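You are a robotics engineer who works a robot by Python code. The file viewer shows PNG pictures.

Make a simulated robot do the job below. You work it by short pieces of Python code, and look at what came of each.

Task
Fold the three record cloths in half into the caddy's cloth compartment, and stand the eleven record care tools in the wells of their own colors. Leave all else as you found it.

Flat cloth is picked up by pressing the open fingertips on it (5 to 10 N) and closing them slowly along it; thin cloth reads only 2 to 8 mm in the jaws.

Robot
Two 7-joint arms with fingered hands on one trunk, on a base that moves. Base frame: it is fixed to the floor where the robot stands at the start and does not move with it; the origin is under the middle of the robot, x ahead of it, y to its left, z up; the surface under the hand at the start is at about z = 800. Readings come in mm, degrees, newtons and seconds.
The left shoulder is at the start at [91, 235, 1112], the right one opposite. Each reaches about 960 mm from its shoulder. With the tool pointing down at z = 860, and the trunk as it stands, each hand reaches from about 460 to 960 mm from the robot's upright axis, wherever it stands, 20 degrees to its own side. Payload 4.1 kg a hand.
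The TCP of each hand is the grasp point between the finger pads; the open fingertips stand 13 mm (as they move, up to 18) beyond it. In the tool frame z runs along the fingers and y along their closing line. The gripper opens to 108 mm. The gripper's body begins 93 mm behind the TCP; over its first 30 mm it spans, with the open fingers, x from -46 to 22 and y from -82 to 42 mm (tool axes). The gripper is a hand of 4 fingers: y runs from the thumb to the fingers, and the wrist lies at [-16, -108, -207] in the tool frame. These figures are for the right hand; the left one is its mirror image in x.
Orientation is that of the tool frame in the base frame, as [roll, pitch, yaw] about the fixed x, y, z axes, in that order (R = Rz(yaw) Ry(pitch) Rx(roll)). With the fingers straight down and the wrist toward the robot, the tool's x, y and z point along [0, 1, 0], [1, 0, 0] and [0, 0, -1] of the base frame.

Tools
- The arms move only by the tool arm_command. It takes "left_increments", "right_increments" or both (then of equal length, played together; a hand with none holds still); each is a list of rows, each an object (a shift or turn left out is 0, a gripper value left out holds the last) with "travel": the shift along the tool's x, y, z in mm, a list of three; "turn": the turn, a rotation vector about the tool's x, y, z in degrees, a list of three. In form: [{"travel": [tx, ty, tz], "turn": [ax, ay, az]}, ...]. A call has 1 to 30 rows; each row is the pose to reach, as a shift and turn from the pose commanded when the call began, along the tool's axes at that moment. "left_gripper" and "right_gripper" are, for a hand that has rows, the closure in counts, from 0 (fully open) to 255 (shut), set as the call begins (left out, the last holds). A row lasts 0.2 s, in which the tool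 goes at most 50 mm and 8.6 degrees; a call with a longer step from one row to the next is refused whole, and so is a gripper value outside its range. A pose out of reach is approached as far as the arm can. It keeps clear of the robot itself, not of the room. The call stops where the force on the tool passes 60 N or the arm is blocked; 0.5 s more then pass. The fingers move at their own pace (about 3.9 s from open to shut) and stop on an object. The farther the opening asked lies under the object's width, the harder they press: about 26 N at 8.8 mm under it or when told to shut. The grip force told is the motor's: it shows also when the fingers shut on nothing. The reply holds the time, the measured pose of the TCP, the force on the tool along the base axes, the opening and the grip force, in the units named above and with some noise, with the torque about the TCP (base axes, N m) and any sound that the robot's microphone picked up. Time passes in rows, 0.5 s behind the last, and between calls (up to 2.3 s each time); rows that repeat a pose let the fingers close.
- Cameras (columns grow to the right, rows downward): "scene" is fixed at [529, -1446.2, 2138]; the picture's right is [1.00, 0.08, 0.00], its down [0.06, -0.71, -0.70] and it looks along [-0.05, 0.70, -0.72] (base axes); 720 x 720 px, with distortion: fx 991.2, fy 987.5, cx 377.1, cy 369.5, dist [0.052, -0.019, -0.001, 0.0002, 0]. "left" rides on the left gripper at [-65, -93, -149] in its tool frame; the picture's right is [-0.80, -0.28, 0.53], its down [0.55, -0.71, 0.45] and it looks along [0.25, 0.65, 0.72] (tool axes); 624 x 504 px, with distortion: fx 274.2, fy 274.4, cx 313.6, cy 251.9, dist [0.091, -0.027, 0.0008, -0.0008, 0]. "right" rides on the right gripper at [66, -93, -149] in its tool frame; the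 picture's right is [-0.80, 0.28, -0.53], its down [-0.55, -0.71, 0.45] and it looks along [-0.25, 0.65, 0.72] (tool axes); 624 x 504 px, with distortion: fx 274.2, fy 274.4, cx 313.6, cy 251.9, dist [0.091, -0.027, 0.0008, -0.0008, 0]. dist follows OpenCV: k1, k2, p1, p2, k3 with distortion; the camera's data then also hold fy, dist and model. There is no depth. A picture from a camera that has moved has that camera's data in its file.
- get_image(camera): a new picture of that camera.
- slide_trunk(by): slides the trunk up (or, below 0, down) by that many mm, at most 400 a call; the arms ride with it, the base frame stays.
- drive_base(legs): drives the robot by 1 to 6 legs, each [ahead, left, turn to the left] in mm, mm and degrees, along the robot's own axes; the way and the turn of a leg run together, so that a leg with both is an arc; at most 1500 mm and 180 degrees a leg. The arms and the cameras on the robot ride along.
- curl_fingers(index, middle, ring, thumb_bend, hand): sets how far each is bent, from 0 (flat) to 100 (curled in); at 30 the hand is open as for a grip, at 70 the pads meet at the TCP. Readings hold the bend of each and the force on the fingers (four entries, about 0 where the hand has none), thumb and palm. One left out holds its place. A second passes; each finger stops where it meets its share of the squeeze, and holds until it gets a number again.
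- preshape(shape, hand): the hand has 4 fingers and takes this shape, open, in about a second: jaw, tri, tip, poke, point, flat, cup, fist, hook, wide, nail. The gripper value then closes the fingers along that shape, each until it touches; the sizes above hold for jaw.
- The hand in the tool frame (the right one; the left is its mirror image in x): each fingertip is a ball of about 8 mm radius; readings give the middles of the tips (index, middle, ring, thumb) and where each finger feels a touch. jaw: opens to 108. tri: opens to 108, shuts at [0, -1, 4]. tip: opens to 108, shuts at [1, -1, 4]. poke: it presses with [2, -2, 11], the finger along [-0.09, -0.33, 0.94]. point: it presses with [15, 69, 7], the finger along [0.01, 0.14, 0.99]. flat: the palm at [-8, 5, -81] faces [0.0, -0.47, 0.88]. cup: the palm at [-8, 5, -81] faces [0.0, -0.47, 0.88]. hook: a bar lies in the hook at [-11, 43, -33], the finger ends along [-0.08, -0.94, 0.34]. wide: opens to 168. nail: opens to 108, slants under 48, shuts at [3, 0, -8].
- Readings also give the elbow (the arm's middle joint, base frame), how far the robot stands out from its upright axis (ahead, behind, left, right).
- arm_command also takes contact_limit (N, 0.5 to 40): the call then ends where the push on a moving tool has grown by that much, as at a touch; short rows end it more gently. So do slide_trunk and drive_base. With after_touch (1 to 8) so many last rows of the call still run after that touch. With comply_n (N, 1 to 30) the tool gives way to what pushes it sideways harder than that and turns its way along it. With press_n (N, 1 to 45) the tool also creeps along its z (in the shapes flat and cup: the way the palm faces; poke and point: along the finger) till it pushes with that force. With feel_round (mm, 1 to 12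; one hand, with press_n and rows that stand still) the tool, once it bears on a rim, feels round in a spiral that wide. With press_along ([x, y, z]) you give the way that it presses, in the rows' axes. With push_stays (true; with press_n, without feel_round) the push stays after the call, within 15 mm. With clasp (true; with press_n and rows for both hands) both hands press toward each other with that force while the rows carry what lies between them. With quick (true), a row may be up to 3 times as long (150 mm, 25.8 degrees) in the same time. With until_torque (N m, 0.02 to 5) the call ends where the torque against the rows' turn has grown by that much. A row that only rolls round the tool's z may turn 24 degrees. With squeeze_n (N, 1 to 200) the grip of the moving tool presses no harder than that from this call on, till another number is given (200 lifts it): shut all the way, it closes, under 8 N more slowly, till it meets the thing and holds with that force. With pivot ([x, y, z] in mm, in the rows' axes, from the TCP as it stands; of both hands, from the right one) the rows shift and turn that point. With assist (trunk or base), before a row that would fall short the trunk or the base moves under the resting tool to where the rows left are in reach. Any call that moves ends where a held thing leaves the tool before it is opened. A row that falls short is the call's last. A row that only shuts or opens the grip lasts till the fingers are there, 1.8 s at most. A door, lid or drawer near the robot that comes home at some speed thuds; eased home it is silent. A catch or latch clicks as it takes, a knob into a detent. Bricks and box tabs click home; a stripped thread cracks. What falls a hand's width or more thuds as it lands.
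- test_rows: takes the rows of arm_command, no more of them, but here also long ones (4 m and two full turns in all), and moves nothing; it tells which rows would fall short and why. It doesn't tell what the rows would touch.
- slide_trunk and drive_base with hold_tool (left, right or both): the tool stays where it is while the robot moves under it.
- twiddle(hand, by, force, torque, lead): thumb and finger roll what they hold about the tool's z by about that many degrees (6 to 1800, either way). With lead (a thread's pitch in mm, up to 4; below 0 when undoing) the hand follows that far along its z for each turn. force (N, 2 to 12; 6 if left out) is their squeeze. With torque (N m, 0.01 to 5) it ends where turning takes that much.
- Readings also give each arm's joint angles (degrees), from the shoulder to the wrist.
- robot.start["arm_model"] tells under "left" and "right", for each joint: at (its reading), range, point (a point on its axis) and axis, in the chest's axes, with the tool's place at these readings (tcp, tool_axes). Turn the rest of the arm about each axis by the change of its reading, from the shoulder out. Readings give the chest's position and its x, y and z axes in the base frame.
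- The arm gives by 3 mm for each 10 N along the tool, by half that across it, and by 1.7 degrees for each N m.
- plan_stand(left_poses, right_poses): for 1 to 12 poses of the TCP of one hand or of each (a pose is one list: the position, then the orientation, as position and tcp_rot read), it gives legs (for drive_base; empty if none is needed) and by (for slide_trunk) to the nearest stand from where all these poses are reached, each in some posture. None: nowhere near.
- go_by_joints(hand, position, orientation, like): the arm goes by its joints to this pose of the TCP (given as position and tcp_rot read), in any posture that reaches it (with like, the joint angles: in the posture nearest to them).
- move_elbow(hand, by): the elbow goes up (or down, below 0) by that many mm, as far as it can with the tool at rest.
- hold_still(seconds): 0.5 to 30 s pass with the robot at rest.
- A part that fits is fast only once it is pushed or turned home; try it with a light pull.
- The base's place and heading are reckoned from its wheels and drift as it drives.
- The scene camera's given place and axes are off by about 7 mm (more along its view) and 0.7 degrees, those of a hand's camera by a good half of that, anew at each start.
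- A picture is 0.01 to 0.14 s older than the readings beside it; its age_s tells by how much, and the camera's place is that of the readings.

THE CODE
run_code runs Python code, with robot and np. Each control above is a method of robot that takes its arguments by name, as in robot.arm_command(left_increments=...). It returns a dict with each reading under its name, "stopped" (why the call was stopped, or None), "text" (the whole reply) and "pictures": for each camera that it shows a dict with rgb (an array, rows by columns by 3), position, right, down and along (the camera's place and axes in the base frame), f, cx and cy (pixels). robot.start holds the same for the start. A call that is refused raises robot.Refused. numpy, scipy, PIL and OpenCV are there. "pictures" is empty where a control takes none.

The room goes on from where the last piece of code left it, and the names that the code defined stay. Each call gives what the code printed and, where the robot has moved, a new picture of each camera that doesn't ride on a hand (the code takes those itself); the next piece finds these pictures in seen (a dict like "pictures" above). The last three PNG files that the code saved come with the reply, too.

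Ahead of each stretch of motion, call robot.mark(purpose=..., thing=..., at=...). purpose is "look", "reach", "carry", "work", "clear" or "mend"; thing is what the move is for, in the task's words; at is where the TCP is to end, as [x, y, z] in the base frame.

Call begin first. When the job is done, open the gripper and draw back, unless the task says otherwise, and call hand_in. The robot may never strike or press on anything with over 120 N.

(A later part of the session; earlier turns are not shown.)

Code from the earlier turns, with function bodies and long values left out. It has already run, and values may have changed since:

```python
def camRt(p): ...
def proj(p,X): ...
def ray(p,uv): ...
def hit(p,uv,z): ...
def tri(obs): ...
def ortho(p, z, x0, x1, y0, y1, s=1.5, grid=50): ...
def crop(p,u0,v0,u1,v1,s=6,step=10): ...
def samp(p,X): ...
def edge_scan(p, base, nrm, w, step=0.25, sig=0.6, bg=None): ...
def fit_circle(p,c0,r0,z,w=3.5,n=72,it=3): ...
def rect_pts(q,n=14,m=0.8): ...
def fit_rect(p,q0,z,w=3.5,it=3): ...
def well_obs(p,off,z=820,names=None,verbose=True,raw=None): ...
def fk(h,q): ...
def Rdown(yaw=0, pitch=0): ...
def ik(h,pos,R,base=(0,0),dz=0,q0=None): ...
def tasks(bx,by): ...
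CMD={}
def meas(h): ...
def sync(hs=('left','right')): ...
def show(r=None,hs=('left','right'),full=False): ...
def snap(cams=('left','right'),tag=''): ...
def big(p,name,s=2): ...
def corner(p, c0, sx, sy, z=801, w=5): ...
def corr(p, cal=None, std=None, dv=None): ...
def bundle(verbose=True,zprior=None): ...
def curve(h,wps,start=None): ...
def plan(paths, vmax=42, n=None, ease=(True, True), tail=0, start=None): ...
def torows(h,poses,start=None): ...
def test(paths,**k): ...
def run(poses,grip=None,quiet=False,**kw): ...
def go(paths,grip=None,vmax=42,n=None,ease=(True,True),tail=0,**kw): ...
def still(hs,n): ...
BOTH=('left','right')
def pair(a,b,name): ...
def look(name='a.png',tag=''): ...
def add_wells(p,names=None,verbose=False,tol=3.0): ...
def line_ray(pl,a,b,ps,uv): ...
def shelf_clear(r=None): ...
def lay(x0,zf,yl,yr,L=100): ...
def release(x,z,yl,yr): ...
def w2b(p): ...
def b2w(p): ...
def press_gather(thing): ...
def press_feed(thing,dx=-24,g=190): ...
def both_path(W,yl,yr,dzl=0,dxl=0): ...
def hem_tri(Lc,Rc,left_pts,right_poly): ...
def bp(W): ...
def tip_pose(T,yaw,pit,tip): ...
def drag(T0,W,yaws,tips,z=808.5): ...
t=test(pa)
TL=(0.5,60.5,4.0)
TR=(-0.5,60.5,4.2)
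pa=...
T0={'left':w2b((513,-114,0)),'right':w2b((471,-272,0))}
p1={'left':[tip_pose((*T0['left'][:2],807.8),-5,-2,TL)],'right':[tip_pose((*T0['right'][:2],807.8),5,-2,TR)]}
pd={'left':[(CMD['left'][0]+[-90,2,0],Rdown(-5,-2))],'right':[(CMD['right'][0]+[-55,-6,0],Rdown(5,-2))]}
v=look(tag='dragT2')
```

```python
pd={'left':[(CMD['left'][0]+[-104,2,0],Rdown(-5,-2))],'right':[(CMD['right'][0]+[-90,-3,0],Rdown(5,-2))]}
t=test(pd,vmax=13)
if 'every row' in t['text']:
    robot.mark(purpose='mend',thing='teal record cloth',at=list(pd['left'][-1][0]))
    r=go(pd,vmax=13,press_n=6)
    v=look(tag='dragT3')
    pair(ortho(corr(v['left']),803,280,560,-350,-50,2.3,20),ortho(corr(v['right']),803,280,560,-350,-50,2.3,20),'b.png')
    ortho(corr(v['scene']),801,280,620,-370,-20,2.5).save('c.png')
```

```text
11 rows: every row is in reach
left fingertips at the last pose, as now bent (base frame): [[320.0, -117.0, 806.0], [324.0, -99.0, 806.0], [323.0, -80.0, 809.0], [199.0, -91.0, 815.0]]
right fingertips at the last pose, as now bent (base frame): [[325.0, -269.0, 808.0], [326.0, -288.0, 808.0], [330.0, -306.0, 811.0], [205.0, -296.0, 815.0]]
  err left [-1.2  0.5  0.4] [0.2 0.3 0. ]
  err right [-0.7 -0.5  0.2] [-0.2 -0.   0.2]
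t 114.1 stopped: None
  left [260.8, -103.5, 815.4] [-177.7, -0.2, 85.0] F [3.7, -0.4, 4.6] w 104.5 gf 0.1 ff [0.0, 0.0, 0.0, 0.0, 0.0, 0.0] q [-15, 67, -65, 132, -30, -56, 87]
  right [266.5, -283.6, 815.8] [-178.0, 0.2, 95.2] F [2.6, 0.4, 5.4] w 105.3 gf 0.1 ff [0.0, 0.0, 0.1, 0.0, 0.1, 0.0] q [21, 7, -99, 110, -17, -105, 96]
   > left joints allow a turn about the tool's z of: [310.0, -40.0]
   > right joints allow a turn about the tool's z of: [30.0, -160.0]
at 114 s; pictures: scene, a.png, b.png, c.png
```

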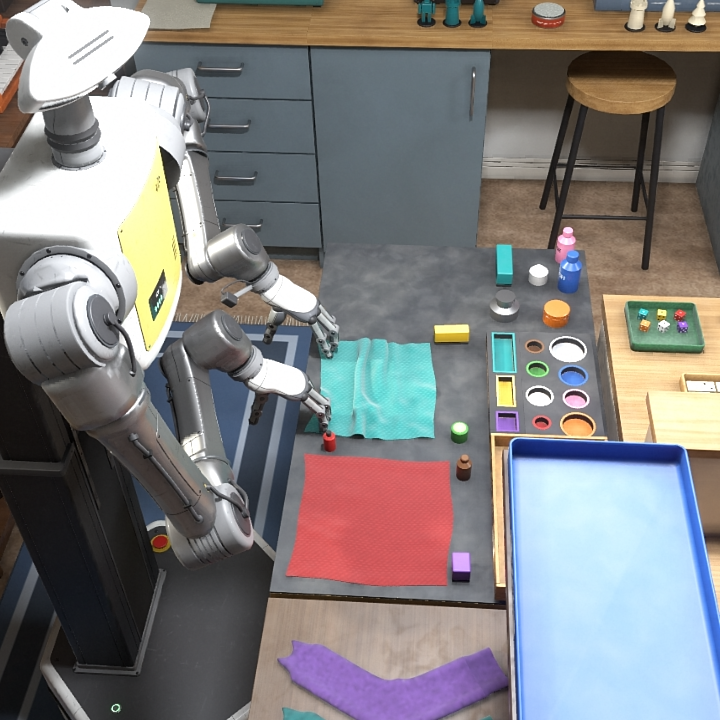

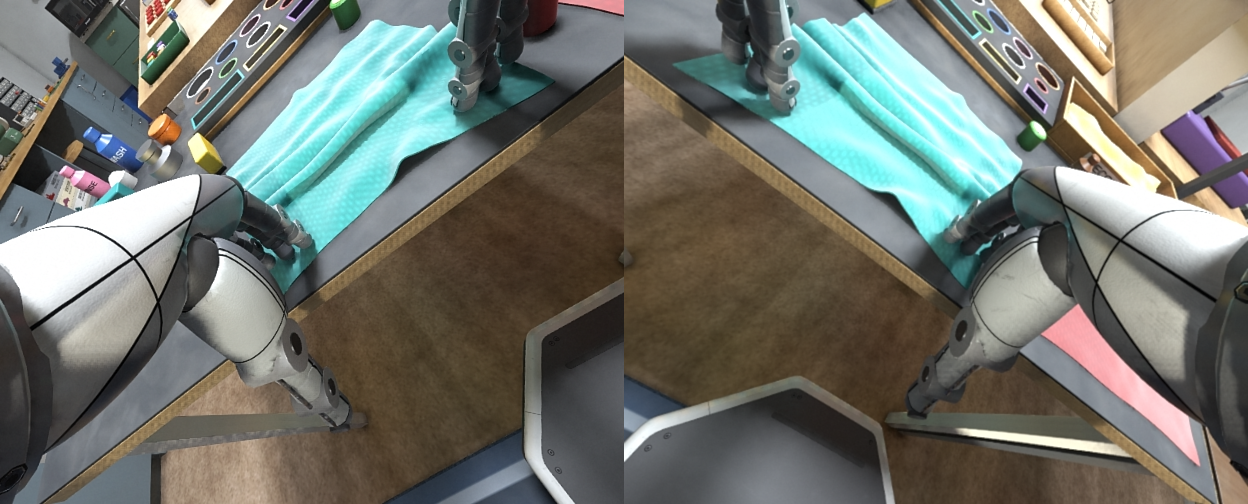

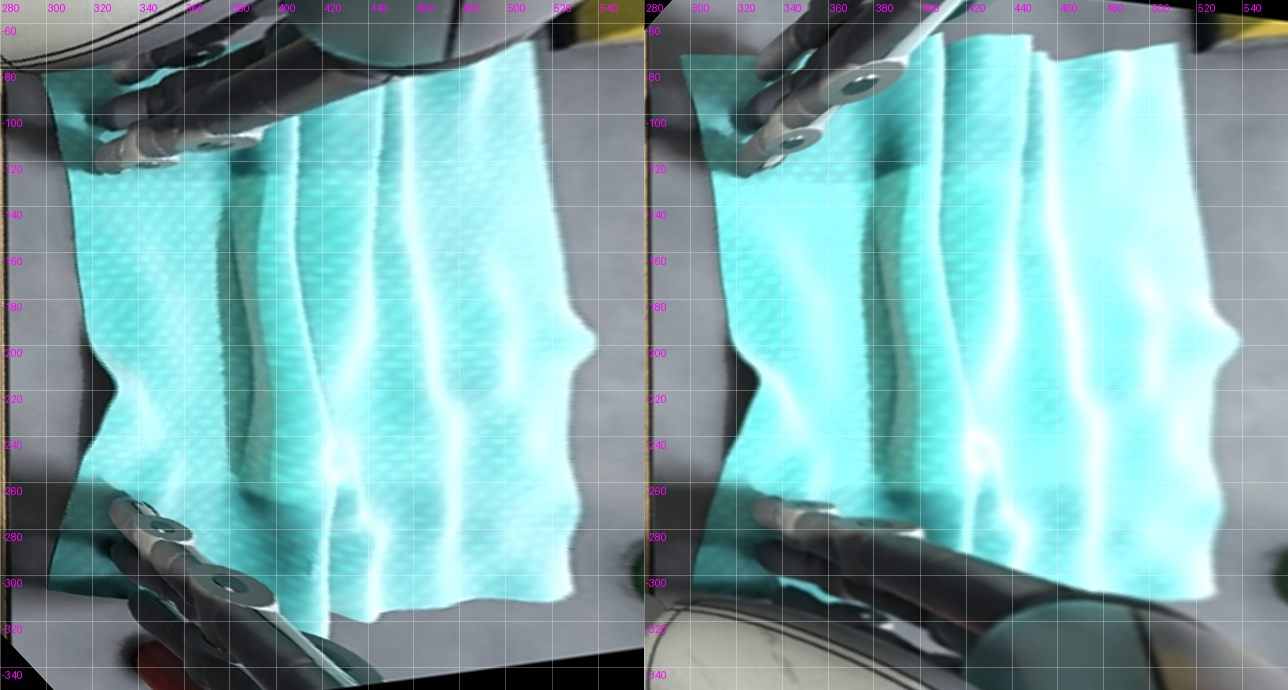

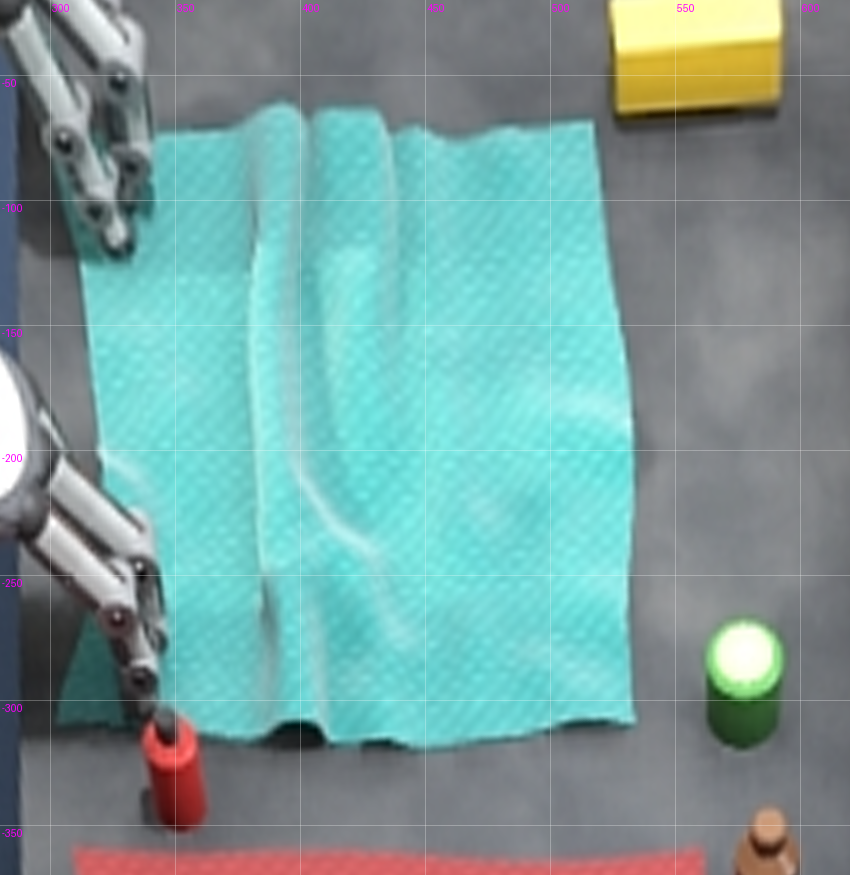

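```python
sync()
pa={'left':[(CMD['left'][0]+[10,0,25],Rdown(-6,-4)),tip_pose(w2b((470,-110,838)),-8,-7,TL),tip_pose(w2b((497,-110,820)),-8,-7,TL),tip_pose(w2b((498,-110,812.5)),-8,-7,TL)],
    'right':[(CMD['right'][0]+[10,6,25],Rdown(6,-4)),tip_pose(w2b((480,-256,838)),8,-7,TR),tip_pose(w2b((509,-254,820)),8,-7,TR),tip_pose(w2b((510,-254,812.5)),8,-7,TR)]}
t=test(pa,vmax=32)
if 'every row' in t['text']:
    robot.mark(purpose='mend',thing='teal record cloth',at=list(pa['left'][-1][0]))
    go(pa,vmax=32); sync()
    p1={'left':[tip_pose(w2b((498,-110,807.8)),-8,-7,TL)],'right':[tip_pose(w2b((510,-254,807.8)),8,-7,TR)]}
    r=go(p1,n=2,ease=(False,False),tail=1,press_n=6)
    pd={'left':[(CMD['left'][0]+[52,-5,0],Rdown(-8,-7))],'right':[(CMD['right'][0]+[33,-7,0],Rdown(8,-7))]}
    robot.mark(purpose='mend',thing='teal record cloth',at=list(pd['left'][-1][0]))
    r=go(pd,vmax=10,press_n=6)
    v=look(tag='flatT4')
    pair(ortho(corr(v['left']),803,300,600,-350,-50,2.2,20),ortho(corr(v['right']),803,300,600,-350,-50,2.2,20),'b.png')
    ortho(corr(v['scene']),801,280,620,-370,-20,2.5).save('c.png')
```

```text
9 rows: every row is in reach
left fingertips at the last pose, as now bent (base frame): [[496.0, -116.0, 807.0], [499.0, -98.0, 807.0], [502.0, -80.0, 810.0], [379.0, -84.0, 825.0]]
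right fingertips at the last pose, as now bent (base frame): [[508.0, -242.0, 807.0], [511.0, -261.0, 807.0], [514.0, -279.0, 810.0], [391.0, -275.0, 826.0]]
  err left [-1.2  0.2 -2.8] [-0.5  0.6  0.3]
  err right [-1.3  0.3 -2.4] [ 0.1  0.4 -0.1]
t 116.7 stopped: None
  left [437.9, -99.7, 821.0] [-172.5, 0.6, 82.3] F [-1.3, -0.1, 5.6] w 103.7 gf 0.1 ff [0.0, 0.0, 0.0, 0.0, 0.0, 0.0] q [14, 65, -65, 124, 8, -56, 72]
  right [449.5, -259.3, 821.6] [-172.6, -0.2, 97.9] F [0.2, -1.0, 5.9] w 105.0 gf 0.1 ff [0.0, 0.0, 0.1, 0.1, 0.0, 0.1] q [34, 6, -79, 97, 4, -90, 83]
   > left joints allow a turn about the tool's z of: [60.0, -40.0]
   > right joints allow a turn about the tool's z of: [40.0, -90.0]
  err left [-0.   0.3  1.6] [-0.  -0.2 -0. ]
  err right [0.8 0.3 2.2] [ 0.4 -0.4 -0.1]
t 117.8 stopped: None
  left [439.1, -99.6, 820.7] [-173.2, 0.0, 82.0] F [-3.5, 0.8, 6.1] w 103.7 gf 0.1 ff [0.0, 0.1, 0.0, 0.0, 0.1, 0.0] q [14, 64, -65, 123, 7, -56, 72]
  right [451.6, -259.3, 821.5] [-173.4, -0.3, 97.9] F [-2.1, -0.6, 7.8] w 105.3 gf 0.1 ff [0.0, 0.0, 0.0, 0.0, 0.0, 0.0] q [34, 6, -80, 97, 4, -89, 83]
   > left joints allow a turn about the tool's z of: [60.0, -40.0]
   > right joints allow a turn about the tool's z of: [30.0, -90.0]
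  err left [-1.7 -0.7 -0.6] [ 0.2 -0.5 -0.2]
  err right [-1.5  0.5 -0.5] [ 0.  -0.1  0.2]
t 119.8 stopped: None
  left [489.4, -105.3, 820.1] [-173.5, -0.3, 81.8] F [-5.2, -0.7, 8.1] w 104.5 gf 0.1 ff [0.1, 0.1, 0.0, 0.0, 0.0, 0.1] q [20, 61, -64, 118, 13, -56, 69]
  right [483.1, -265.8, 821.0] [-173.1, 0.0, 98.2] F [-5.3, 1.5, 8.4] w 105.3 gf 0.1 ff [0.1, 0.1, 0.0, 0.0, 0.0, 0.0] q [36, 7, -77, 94, 6, -86, 80]
   > left joints allow a turn about the tool's z of: [50.0, -30.0]
   > right joints allow a turn about the tool's z of: [40.0, -170.0]
at 120 s; pictures: scene, a.png, b.png, c.png
```

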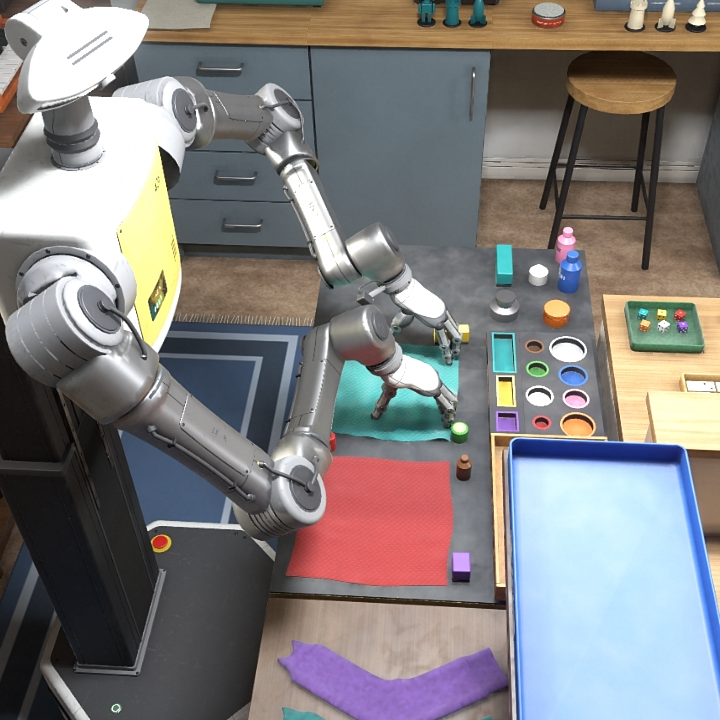

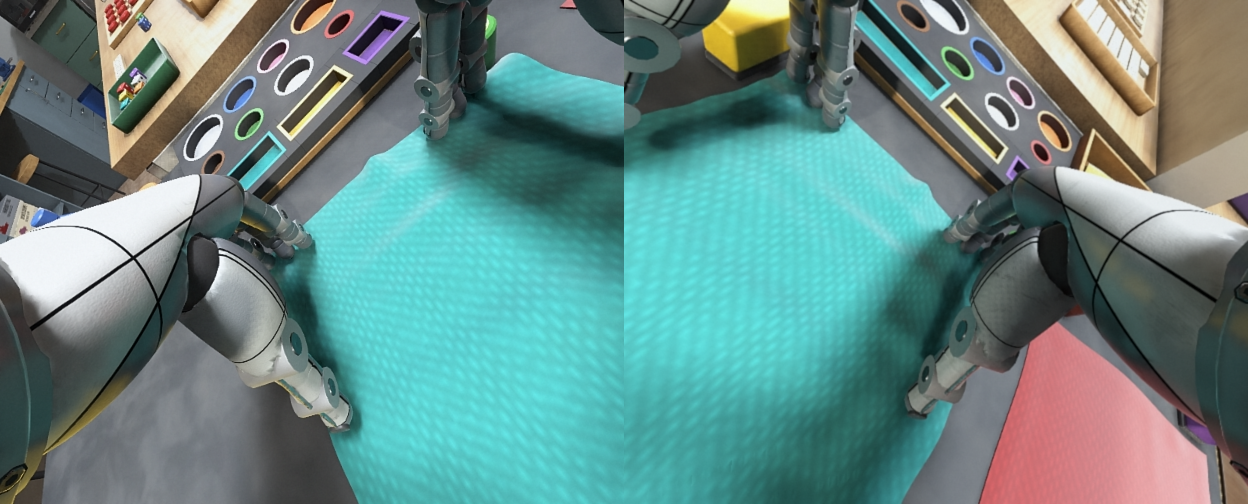

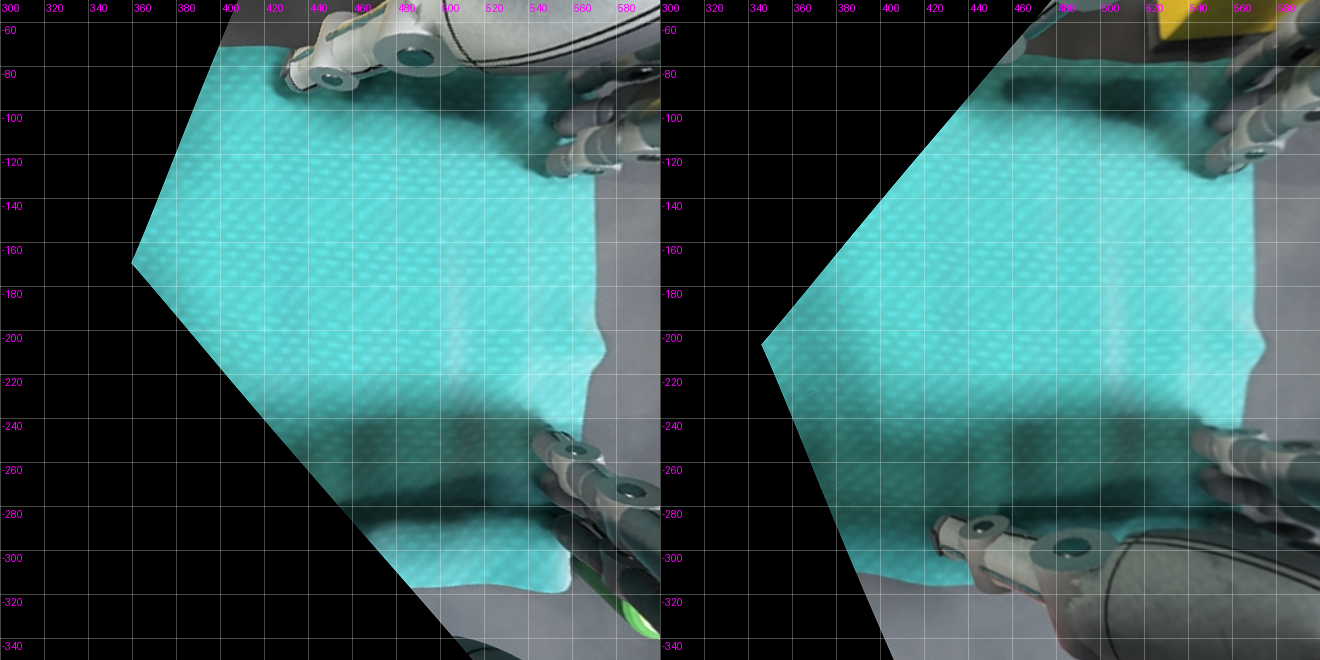

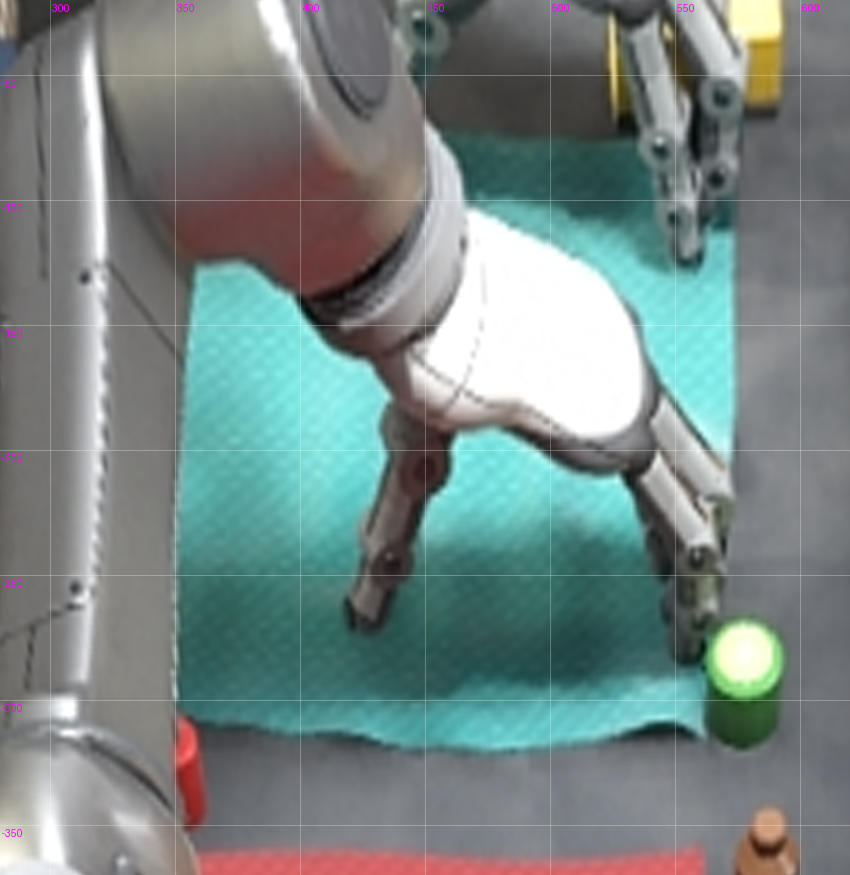

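```python
RL,RR=Rdown(-8,0.4),Rdown(2,0.4)
tl,tr=w2b((445.5,-110,818)),w2b((435.5,-279,818))
sync()
robot.mark(purpose='reach',thing='teal record cloth',at=list(tl))
ps=plan({'left':[(CMD['left'][0]+[0,0,12],Rdown(-8,-6)),(tl+[6,0,12],RL),(tl+[0,0,2],RL)],'right':[(CMD['right'][0]+[0,0,12],Rdown(7,-6)),(tr+[6,0,12],RR),(tr+[0,0,2],RR)]},n=8,ease=(False,True))
run(ps,grip={'left':92,'right':92})
v=look(tag='preT5')
pair(ortho(corr(v['left']),802,290,600,-350,-50,2.2,20),ortho(corr(v['right']),802,290,600,-350,-50,2.2,20),'b.png')
ortho(corr(v['scene']),801,280,620,-370,-20,2.5).save('c.png')
```

```text
err left [ 1.5  0.3 -2.4] [ 0.   0.8 -0. ]
  err right [ 1.2 -0.6 -1.2] [-0.3  0.9 -0.1]
t 121.7 stopped: None
  left [447.2, -107.3, 817.6] [-179.6, 0.1, 82.0] F [0.6, -0.7, 1.9] w 68.9 gf 0.0 ff [0.0, 0.0, 0.0, 0.0, 0.0, 0.0] q [8, 62, -61, 122, -3, -53, 74]
  right [436.4, -277.2, 818.8] [-179.5, 0.3, 91.9] F [-0.3, -0.6, 3.1] w 69.1 gf 0.1 ff [0.0, 0.0, 0.0, 0.1, 0.1, 0.1] q [30, 7, -83, 99, -7, -93, 89]
   > left joints allow a turn about the tool's z of: [330.0, -30.0]
   > right joints allow a turn about the tool's z of: [30.0, -120.0]
at 122 s; pictures: scene, a.png, b.png, c.png
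```

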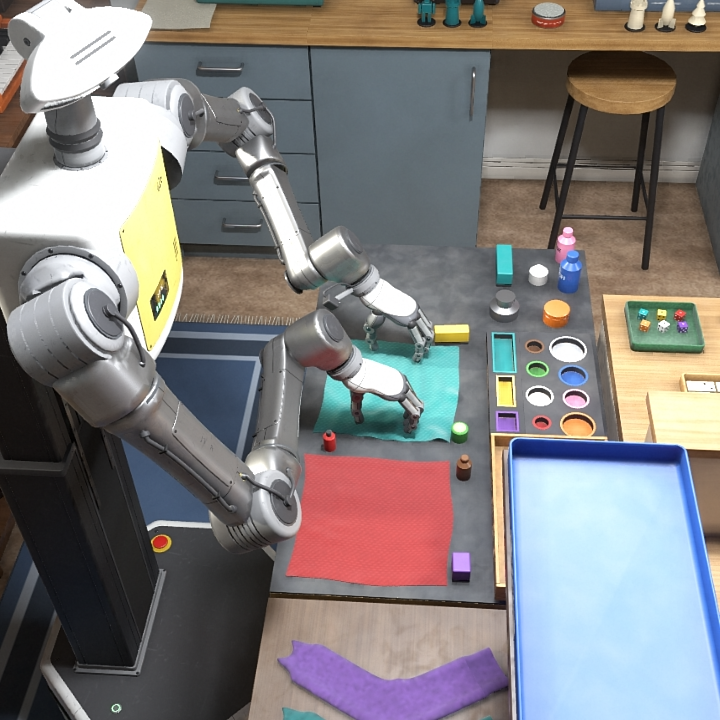

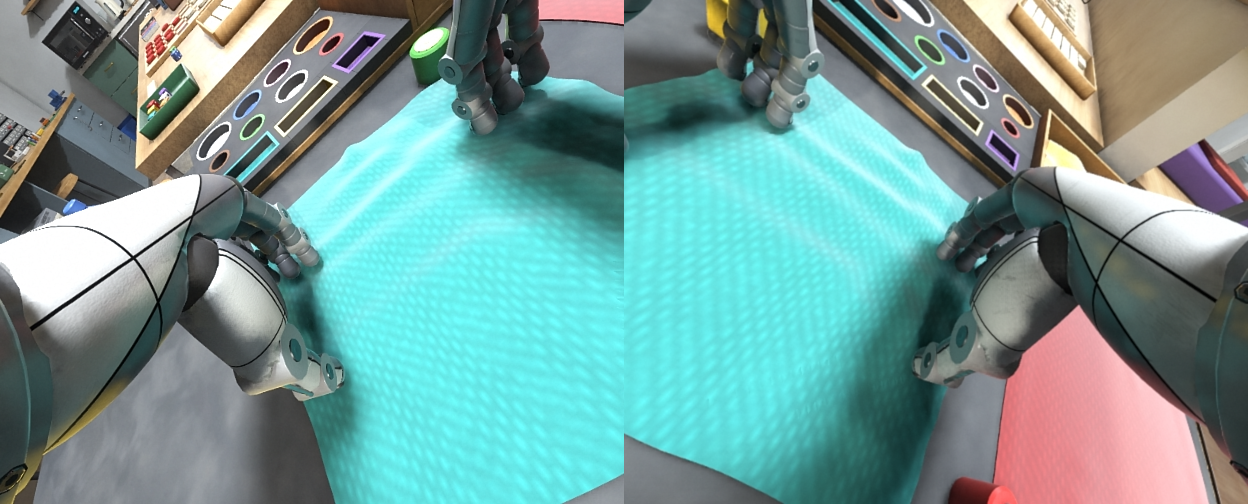

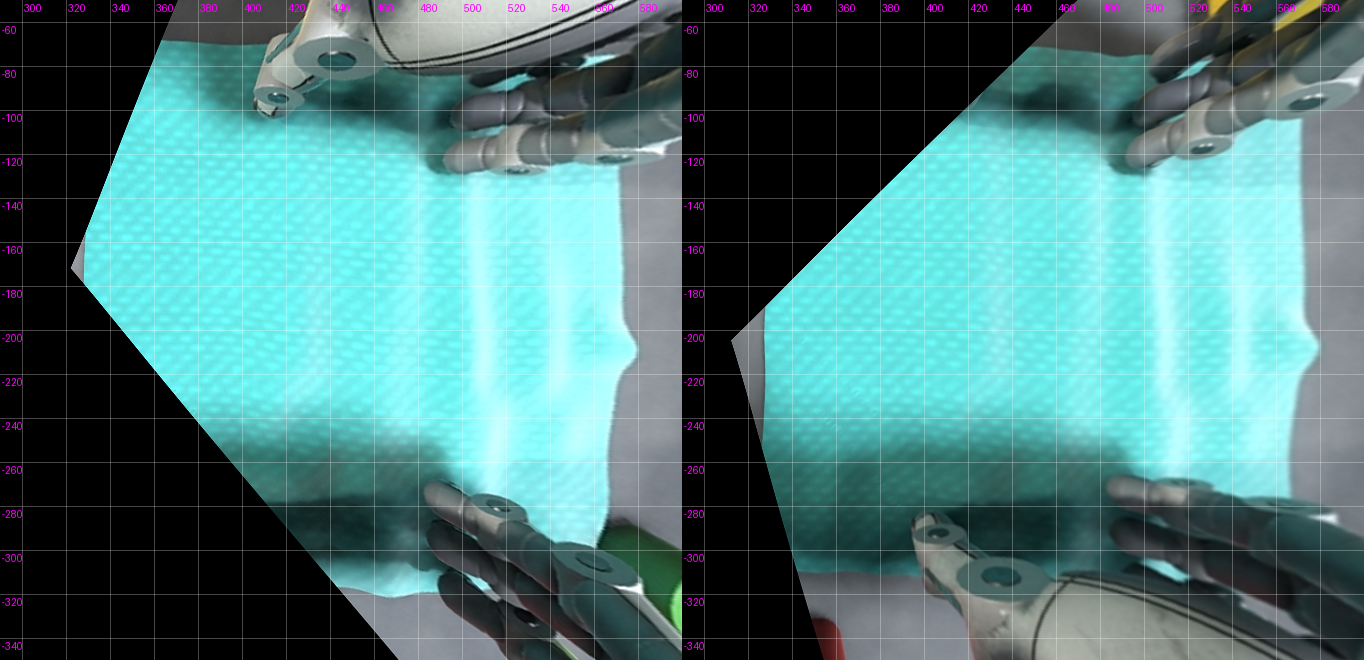

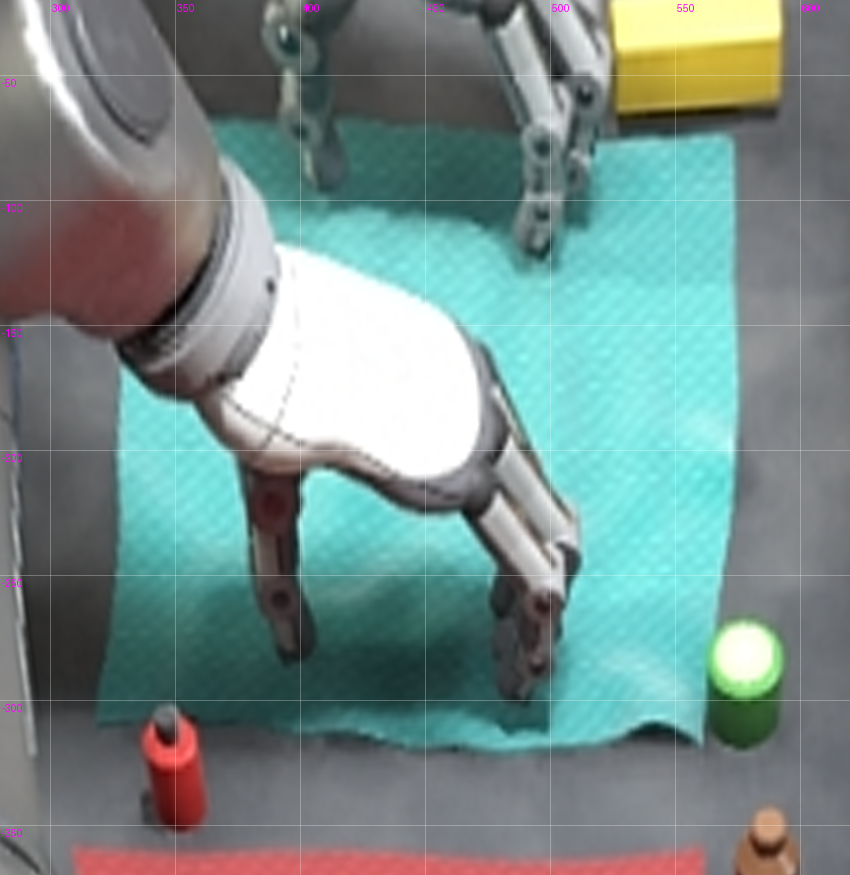

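```python
def press_feed(thing,pl,pr,RL,RR,dx=-29,g=183,n=7):
    sync()
    robot.mark(purpose='work',thing=thing,at=[pl[0]+dx,pl[1],812])
    ps=plan({'left':[((pl[0],pl[1],811.3),RL)],'right':[((pr[0],pr[1],811.5),RR)]},n=2,ease=(False,False),tail=2)
    r=run(ps,press_n=9,quiet=True); show(full=True)
    if min(r['left_ft_force'][2],r['right_ft_force'][2])>5:
        ps=plan({h:[(CMD[h][0]+[dx,0,0],CMD[h][1])] for h in BOTH},n=n,ease=(False,False))
        r=run(ps,grip={'left':g,'right':g},press_n=9,quiet=True); show(full=True)
press_feed('teal record cloth',w2b((448.5,-110,0)),w2b((442,-279,0)),Rdown(-7,0.5),Rdown(3,0.4))
v=look(tag='gT6')
pair(ortho(corr(v['left']),802,290,600,-350,-50,2.2,20),ortho(corr(v['right']),802,290,600,-350,-50,2.2,20),'b.png')
ortho(corr(v['scene']),801,280,620,-370,-20,2.5).save('c.png')
```

```text
t 123.0 stopped: None
  left [448.7, -107.6, 812.9] [179.4, 0.0, 82.8] F [-2.4, 1.3, 8.5] w 68.3 gf 0.1 ff [0.0, 0.1, 0.0, 0.0, 0.3, 0.0] q [8, 60, -61, 120, -5, -53, 75]
    tips [[-8.9, 41.8, 4.3], [10.0, 40.4, 4.2], [27.9, 43.3, 1.2], [4.3, -42.3, 2.9]] M [0.05, -0.18, 0.18]
  right [441.1, -277.0, 813.1] [179.6, -0.1, 92.7] F [-1.3, -0.7, 8.0] w 68.6 gf 0.0 ff [0.0, 0.0, 0.1, 0.1, 0.1, 0.0] q [30, 8, -83, 98, -8, -91, 89]
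    tips [[8.7, 41.8, 4.5], [-9.9, 40.9, 3.9], [-28.2, 41.9, -0.1], [-4.5, -42.9, 2.9]] M [-0.22, 0.25, 0.01]
   > left_mean force: [-1.82, 1.64, 7.85]
   > right_mean force: [-0.79, -0.49, 7.03]
   > left joints allow a turn about the tool's z of: [330.0, -30.0]
   > right joints allow a turn about the tool's z of: [30.0, -120.0]
t 124.9 stopped: None
  left [422.1, -108.0, 812.0] [179.2, 0.1, 82.8] F [4.5, -0.4, 10.1] w 20.5 gf 4.6 ff [0.0, 0.0, 0.0, 0.0, 0.0, 0.1] q [3, 61, -60, 122, -9, -53, 76]
    tips [[-7.6, 11.6, 2.6], [10.0, 20.7, 2.6], [27.2, 15.3, 0.7], [-1.6, -6.1, 1.1]] M [0.15, 0.05, -0.06]
  right [414.5, -277.4, 812.5] [179.2, -0.2, 92.9] F [2.9, -2.0, 8.4] w 21.6 gf 3.9 ff [0.1, 0.1, 0.0, 0.0, 0.0, 0.0] q [28, 8, -85, 100, -11, -93, 90]
    tips [[8.0, 8.9, 3.6], [-10.7, 22.9, 2.7], [-28.1, 15.0, 0.4], [2.2, -5.3, -1.5]] M [0.12, -0.01, 0.06]
   > left joints allow a turn about the tool's z of: [330.0, -30.0]
   > right joints allow a turn about the tool's z of: [30.0, -180.0]
at 125 s; pictures: scene, a.png, b.png, c.png
```

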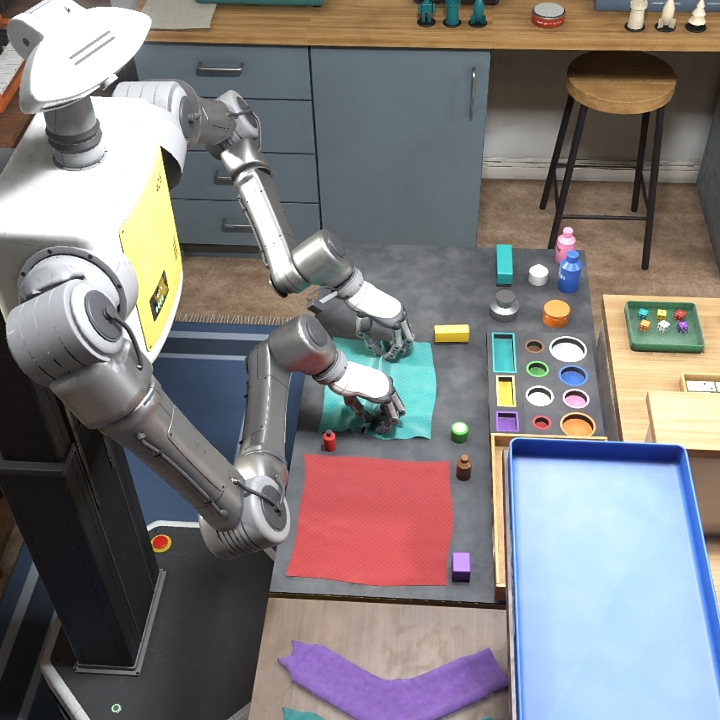

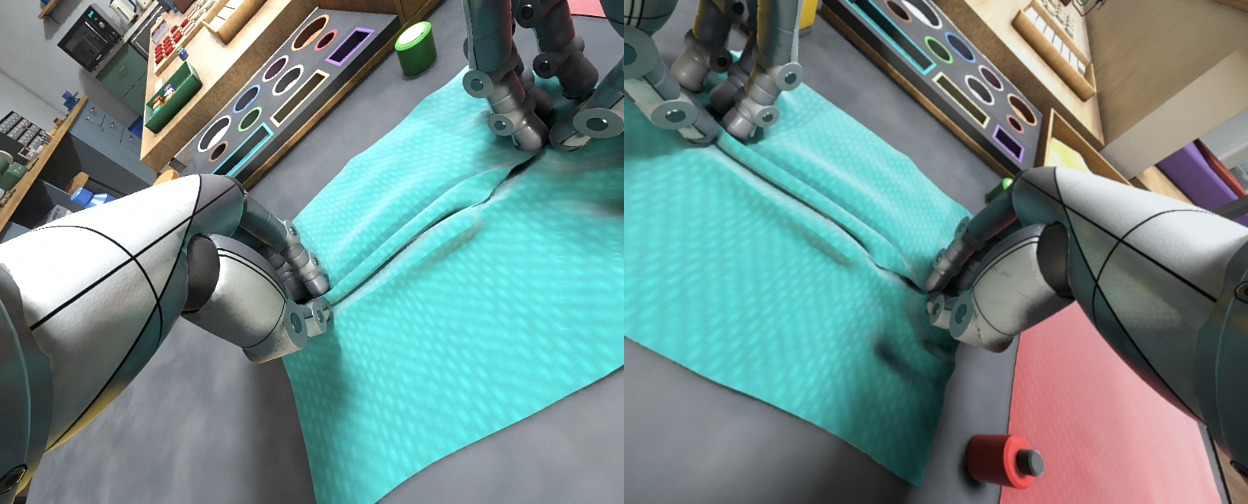

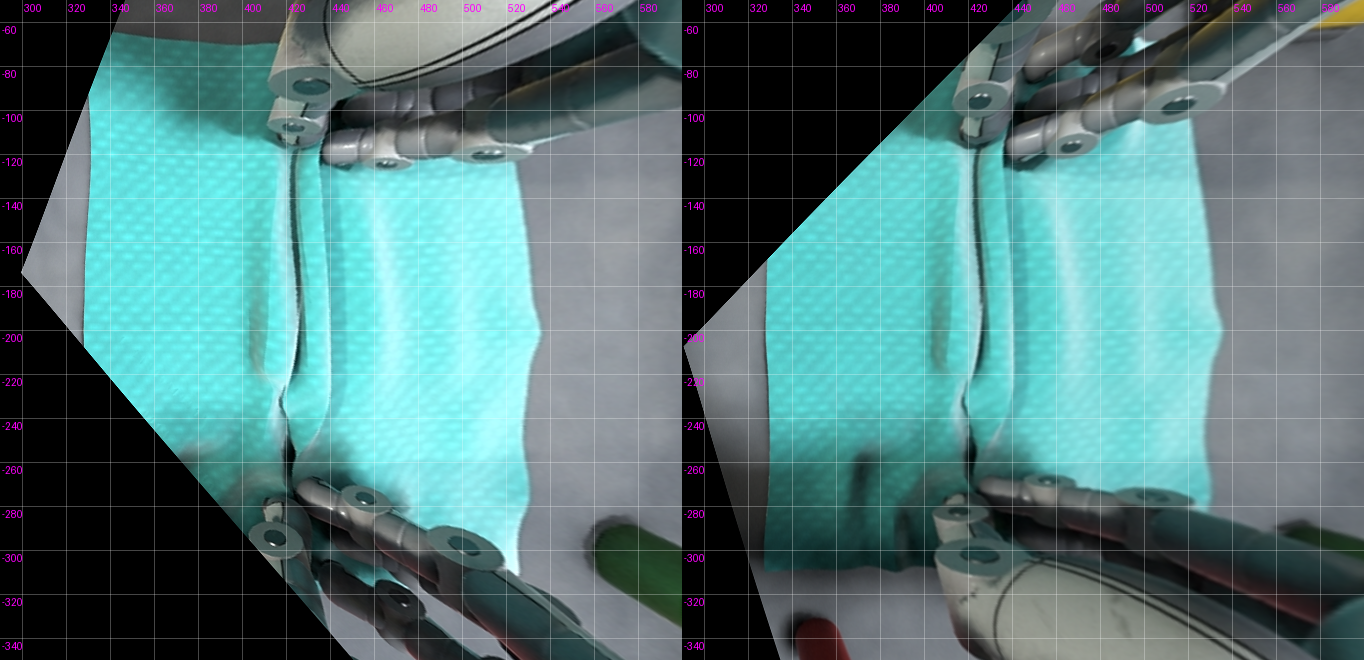

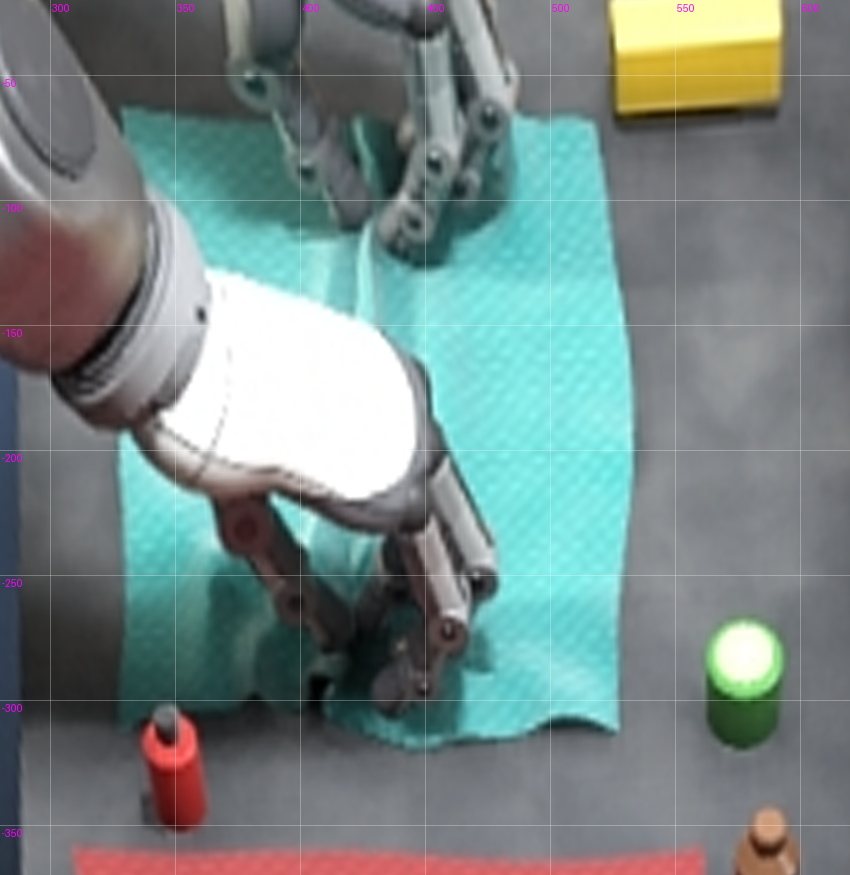

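```python
pair(crop(v['left'],260,240,400,380,6,20),crop(v['right'],30,70,170,210,6,20),'a.png')
pair(crop(v['right'],230,230,370,370,6,20),crop(v['left'],470,70,610,210,6,20),'b.png')
pair(crop(v['scene'],360,325,420,375,14,10),crop(v['scene'],355,400,415,450,14,10),'c.png')
```

```text
at 125 s; pictures: a.png, b.png, c.png
```

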